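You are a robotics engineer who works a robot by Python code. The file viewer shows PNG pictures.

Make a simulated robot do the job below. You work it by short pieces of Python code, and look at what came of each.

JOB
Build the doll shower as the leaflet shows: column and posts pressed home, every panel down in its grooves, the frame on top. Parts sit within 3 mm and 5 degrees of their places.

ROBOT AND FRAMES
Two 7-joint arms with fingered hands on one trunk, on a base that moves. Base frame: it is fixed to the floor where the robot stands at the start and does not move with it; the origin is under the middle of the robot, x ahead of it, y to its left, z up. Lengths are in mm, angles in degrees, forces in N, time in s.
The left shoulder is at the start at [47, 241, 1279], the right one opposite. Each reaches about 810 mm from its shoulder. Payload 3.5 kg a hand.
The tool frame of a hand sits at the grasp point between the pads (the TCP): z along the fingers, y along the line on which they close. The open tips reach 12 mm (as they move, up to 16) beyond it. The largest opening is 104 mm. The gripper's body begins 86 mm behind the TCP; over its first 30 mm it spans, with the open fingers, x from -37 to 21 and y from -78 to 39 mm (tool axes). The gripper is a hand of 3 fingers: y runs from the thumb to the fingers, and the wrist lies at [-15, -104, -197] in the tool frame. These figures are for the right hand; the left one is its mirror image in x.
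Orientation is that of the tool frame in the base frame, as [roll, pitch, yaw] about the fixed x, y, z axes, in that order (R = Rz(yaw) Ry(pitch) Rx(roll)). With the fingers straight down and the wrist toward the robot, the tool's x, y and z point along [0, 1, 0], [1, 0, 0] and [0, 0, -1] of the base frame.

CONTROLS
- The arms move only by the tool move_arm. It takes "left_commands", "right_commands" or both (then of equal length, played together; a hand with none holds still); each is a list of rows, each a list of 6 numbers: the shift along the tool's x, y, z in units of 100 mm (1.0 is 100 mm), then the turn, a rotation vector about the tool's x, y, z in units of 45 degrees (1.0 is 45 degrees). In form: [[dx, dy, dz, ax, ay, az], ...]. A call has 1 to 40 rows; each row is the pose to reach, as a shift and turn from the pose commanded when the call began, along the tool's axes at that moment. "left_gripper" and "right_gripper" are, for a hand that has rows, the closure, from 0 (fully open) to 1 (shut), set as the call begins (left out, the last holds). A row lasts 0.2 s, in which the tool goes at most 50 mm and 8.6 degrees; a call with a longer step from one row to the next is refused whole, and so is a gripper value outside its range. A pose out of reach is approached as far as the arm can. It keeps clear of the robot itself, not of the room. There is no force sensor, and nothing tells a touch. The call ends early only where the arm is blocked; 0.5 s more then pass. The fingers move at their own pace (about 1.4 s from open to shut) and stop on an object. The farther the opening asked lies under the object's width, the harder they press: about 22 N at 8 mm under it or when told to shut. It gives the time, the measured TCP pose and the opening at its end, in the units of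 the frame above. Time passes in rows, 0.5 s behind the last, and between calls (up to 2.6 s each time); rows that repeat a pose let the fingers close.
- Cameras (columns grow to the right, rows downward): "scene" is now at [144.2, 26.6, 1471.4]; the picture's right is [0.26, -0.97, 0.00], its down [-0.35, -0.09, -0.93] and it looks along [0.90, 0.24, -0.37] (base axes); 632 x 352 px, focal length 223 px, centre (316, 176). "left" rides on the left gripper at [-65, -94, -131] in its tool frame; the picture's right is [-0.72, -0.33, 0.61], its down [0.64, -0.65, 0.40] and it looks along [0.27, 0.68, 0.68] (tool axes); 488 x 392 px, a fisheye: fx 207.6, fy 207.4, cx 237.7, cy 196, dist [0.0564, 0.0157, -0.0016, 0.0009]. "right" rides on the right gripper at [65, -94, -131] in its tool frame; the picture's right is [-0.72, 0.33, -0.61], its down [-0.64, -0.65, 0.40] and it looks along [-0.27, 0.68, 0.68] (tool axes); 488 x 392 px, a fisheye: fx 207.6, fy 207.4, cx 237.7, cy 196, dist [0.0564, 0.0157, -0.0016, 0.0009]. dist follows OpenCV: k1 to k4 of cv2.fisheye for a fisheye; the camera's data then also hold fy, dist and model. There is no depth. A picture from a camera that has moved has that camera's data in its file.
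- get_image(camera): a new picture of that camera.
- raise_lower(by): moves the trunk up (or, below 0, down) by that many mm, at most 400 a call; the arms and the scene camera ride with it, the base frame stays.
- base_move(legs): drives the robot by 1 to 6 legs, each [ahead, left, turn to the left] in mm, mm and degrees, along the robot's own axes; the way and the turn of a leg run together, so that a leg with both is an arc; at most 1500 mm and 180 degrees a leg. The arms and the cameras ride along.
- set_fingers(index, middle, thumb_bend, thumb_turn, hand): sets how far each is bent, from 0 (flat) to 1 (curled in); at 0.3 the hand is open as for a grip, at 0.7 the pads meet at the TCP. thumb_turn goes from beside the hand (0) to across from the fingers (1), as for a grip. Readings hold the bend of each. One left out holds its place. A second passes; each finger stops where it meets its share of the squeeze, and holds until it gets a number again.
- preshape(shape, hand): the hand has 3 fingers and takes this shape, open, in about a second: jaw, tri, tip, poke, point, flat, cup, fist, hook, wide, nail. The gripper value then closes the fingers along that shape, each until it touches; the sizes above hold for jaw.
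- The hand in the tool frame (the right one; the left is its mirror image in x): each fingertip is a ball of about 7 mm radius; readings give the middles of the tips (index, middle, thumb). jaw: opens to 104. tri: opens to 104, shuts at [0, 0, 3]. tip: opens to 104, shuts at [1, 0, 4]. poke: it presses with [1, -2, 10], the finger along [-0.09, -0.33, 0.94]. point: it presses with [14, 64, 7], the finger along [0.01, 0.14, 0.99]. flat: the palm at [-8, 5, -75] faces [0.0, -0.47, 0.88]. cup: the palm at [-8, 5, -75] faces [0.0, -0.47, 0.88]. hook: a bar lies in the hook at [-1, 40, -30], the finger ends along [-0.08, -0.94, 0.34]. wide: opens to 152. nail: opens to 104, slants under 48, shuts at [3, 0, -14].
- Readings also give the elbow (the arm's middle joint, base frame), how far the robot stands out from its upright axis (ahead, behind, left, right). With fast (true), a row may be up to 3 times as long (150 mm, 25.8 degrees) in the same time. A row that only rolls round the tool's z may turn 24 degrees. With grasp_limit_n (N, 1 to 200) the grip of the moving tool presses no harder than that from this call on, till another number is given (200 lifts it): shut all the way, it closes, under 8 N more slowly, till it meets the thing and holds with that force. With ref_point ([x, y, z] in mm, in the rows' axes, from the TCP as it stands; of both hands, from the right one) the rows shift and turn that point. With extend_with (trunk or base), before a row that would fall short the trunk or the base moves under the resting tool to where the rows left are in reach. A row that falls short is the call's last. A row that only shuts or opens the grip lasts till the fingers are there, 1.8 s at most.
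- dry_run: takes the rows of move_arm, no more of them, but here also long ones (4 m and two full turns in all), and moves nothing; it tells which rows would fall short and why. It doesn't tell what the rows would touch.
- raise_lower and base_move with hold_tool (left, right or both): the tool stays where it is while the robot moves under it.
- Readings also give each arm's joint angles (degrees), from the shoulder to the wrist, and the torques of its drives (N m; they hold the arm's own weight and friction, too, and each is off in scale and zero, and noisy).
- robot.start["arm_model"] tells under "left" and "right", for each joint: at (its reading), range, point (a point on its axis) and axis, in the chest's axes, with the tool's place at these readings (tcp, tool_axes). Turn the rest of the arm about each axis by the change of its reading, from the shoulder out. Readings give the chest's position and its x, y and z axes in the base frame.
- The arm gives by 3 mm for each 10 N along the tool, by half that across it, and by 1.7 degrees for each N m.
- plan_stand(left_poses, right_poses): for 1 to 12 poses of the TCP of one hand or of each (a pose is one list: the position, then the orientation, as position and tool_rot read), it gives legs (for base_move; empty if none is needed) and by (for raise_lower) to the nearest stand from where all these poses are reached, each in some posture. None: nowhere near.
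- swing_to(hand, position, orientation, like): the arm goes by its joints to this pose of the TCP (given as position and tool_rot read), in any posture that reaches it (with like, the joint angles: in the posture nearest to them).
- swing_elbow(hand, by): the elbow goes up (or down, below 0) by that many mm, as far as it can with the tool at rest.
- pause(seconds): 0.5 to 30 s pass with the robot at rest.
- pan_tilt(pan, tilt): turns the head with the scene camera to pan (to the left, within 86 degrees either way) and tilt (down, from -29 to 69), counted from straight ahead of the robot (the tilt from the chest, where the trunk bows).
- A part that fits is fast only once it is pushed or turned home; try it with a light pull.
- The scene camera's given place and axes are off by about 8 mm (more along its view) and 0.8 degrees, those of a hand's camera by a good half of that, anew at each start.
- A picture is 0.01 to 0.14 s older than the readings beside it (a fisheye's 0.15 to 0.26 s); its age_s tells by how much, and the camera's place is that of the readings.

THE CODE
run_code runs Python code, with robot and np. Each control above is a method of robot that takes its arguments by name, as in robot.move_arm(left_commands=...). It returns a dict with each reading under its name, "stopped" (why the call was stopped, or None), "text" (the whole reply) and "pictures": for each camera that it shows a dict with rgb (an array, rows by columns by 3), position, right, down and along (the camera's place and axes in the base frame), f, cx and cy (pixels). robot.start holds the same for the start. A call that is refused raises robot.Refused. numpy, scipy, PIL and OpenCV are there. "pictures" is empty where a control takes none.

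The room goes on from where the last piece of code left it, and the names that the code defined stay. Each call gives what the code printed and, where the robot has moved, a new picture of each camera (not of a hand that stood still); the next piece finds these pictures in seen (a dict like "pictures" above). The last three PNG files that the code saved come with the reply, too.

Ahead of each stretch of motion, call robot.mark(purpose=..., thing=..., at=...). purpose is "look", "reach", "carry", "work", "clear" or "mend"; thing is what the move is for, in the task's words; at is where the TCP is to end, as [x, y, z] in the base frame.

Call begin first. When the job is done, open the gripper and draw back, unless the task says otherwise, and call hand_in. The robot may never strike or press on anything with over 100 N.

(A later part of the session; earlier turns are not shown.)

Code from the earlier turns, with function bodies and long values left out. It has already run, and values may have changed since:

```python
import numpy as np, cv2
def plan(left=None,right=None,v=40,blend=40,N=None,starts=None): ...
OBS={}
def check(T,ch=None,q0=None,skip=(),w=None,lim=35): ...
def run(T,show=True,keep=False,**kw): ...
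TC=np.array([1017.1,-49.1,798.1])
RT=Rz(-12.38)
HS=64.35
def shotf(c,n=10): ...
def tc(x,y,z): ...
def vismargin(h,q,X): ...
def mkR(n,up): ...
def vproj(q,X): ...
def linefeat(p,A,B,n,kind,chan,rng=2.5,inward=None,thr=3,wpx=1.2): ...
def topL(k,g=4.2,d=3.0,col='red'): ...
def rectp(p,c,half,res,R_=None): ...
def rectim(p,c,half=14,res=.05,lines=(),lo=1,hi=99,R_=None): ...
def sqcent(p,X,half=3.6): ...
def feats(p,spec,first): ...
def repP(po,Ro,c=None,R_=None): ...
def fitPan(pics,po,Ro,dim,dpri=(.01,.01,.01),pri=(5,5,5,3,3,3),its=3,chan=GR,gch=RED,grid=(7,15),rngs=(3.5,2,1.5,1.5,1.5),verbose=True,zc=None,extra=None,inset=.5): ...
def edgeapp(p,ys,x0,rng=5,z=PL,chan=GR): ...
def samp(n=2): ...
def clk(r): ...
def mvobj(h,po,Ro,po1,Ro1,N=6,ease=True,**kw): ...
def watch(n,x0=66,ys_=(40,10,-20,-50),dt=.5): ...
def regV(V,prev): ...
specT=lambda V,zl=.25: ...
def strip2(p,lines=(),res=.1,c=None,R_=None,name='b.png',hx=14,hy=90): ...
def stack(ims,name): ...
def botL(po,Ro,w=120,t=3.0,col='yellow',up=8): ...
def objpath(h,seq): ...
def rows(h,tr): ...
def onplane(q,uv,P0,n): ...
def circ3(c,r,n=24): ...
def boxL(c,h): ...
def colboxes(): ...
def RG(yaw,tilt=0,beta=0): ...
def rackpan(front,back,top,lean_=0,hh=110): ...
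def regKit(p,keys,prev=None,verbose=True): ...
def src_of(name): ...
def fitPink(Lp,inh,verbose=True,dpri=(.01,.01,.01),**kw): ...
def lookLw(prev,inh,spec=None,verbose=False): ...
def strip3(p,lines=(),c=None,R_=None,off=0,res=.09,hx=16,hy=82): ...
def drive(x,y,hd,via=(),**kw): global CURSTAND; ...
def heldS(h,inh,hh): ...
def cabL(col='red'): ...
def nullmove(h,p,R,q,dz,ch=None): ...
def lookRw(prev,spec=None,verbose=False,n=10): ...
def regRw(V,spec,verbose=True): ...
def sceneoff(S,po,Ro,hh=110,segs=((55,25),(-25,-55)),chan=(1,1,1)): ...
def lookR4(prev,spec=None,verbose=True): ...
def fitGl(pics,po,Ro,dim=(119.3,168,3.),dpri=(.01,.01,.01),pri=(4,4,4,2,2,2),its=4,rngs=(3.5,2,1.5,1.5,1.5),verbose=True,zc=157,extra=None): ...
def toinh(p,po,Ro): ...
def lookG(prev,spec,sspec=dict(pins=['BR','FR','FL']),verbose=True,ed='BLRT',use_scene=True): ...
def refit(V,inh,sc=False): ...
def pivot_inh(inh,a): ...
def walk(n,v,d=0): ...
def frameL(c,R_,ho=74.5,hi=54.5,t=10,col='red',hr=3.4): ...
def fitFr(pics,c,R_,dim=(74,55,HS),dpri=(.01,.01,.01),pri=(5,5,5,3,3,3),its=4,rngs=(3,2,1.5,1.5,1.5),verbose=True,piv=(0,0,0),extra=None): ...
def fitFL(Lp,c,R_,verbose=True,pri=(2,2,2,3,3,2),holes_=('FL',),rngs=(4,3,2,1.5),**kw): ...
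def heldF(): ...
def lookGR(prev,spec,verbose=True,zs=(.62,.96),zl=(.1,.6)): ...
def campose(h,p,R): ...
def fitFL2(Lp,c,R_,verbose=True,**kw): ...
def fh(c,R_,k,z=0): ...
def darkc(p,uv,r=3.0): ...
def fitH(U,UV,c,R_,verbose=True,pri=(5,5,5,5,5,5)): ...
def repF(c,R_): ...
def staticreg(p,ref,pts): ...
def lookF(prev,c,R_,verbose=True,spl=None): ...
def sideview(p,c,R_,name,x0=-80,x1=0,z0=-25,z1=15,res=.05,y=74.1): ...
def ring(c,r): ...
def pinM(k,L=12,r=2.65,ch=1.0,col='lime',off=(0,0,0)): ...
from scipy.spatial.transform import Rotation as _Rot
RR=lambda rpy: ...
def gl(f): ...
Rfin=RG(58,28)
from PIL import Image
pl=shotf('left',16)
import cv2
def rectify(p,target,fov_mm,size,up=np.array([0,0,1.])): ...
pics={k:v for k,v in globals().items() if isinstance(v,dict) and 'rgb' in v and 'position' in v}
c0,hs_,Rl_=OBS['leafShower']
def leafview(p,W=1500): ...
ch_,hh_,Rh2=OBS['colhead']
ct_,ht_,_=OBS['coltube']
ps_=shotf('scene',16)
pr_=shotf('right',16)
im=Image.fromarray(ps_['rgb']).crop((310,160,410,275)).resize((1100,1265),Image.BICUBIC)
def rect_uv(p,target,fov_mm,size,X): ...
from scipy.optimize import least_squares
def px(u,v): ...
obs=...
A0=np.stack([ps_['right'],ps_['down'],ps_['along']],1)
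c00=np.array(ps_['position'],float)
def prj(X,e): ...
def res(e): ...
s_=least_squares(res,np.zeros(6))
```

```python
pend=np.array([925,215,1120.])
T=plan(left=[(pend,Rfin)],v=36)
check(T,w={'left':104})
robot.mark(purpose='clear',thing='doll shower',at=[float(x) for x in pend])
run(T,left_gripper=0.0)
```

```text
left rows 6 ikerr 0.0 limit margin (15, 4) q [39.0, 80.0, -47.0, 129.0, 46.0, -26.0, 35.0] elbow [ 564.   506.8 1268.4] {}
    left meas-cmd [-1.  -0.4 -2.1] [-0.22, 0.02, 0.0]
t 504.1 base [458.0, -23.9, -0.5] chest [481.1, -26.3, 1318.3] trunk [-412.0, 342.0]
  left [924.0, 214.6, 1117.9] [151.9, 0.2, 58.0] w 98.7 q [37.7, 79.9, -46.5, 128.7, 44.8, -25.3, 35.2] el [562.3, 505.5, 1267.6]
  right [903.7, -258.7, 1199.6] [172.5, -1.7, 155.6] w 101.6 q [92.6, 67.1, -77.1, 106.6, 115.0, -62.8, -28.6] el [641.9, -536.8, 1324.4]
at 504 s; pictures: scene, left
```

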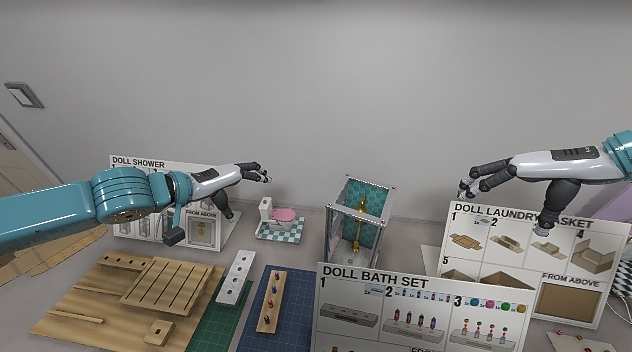

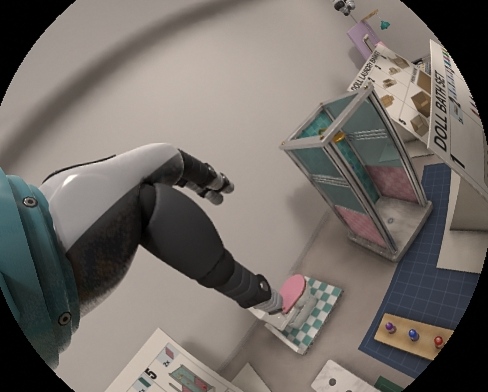

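Request:
hand_in()

```text
Handed in.
```

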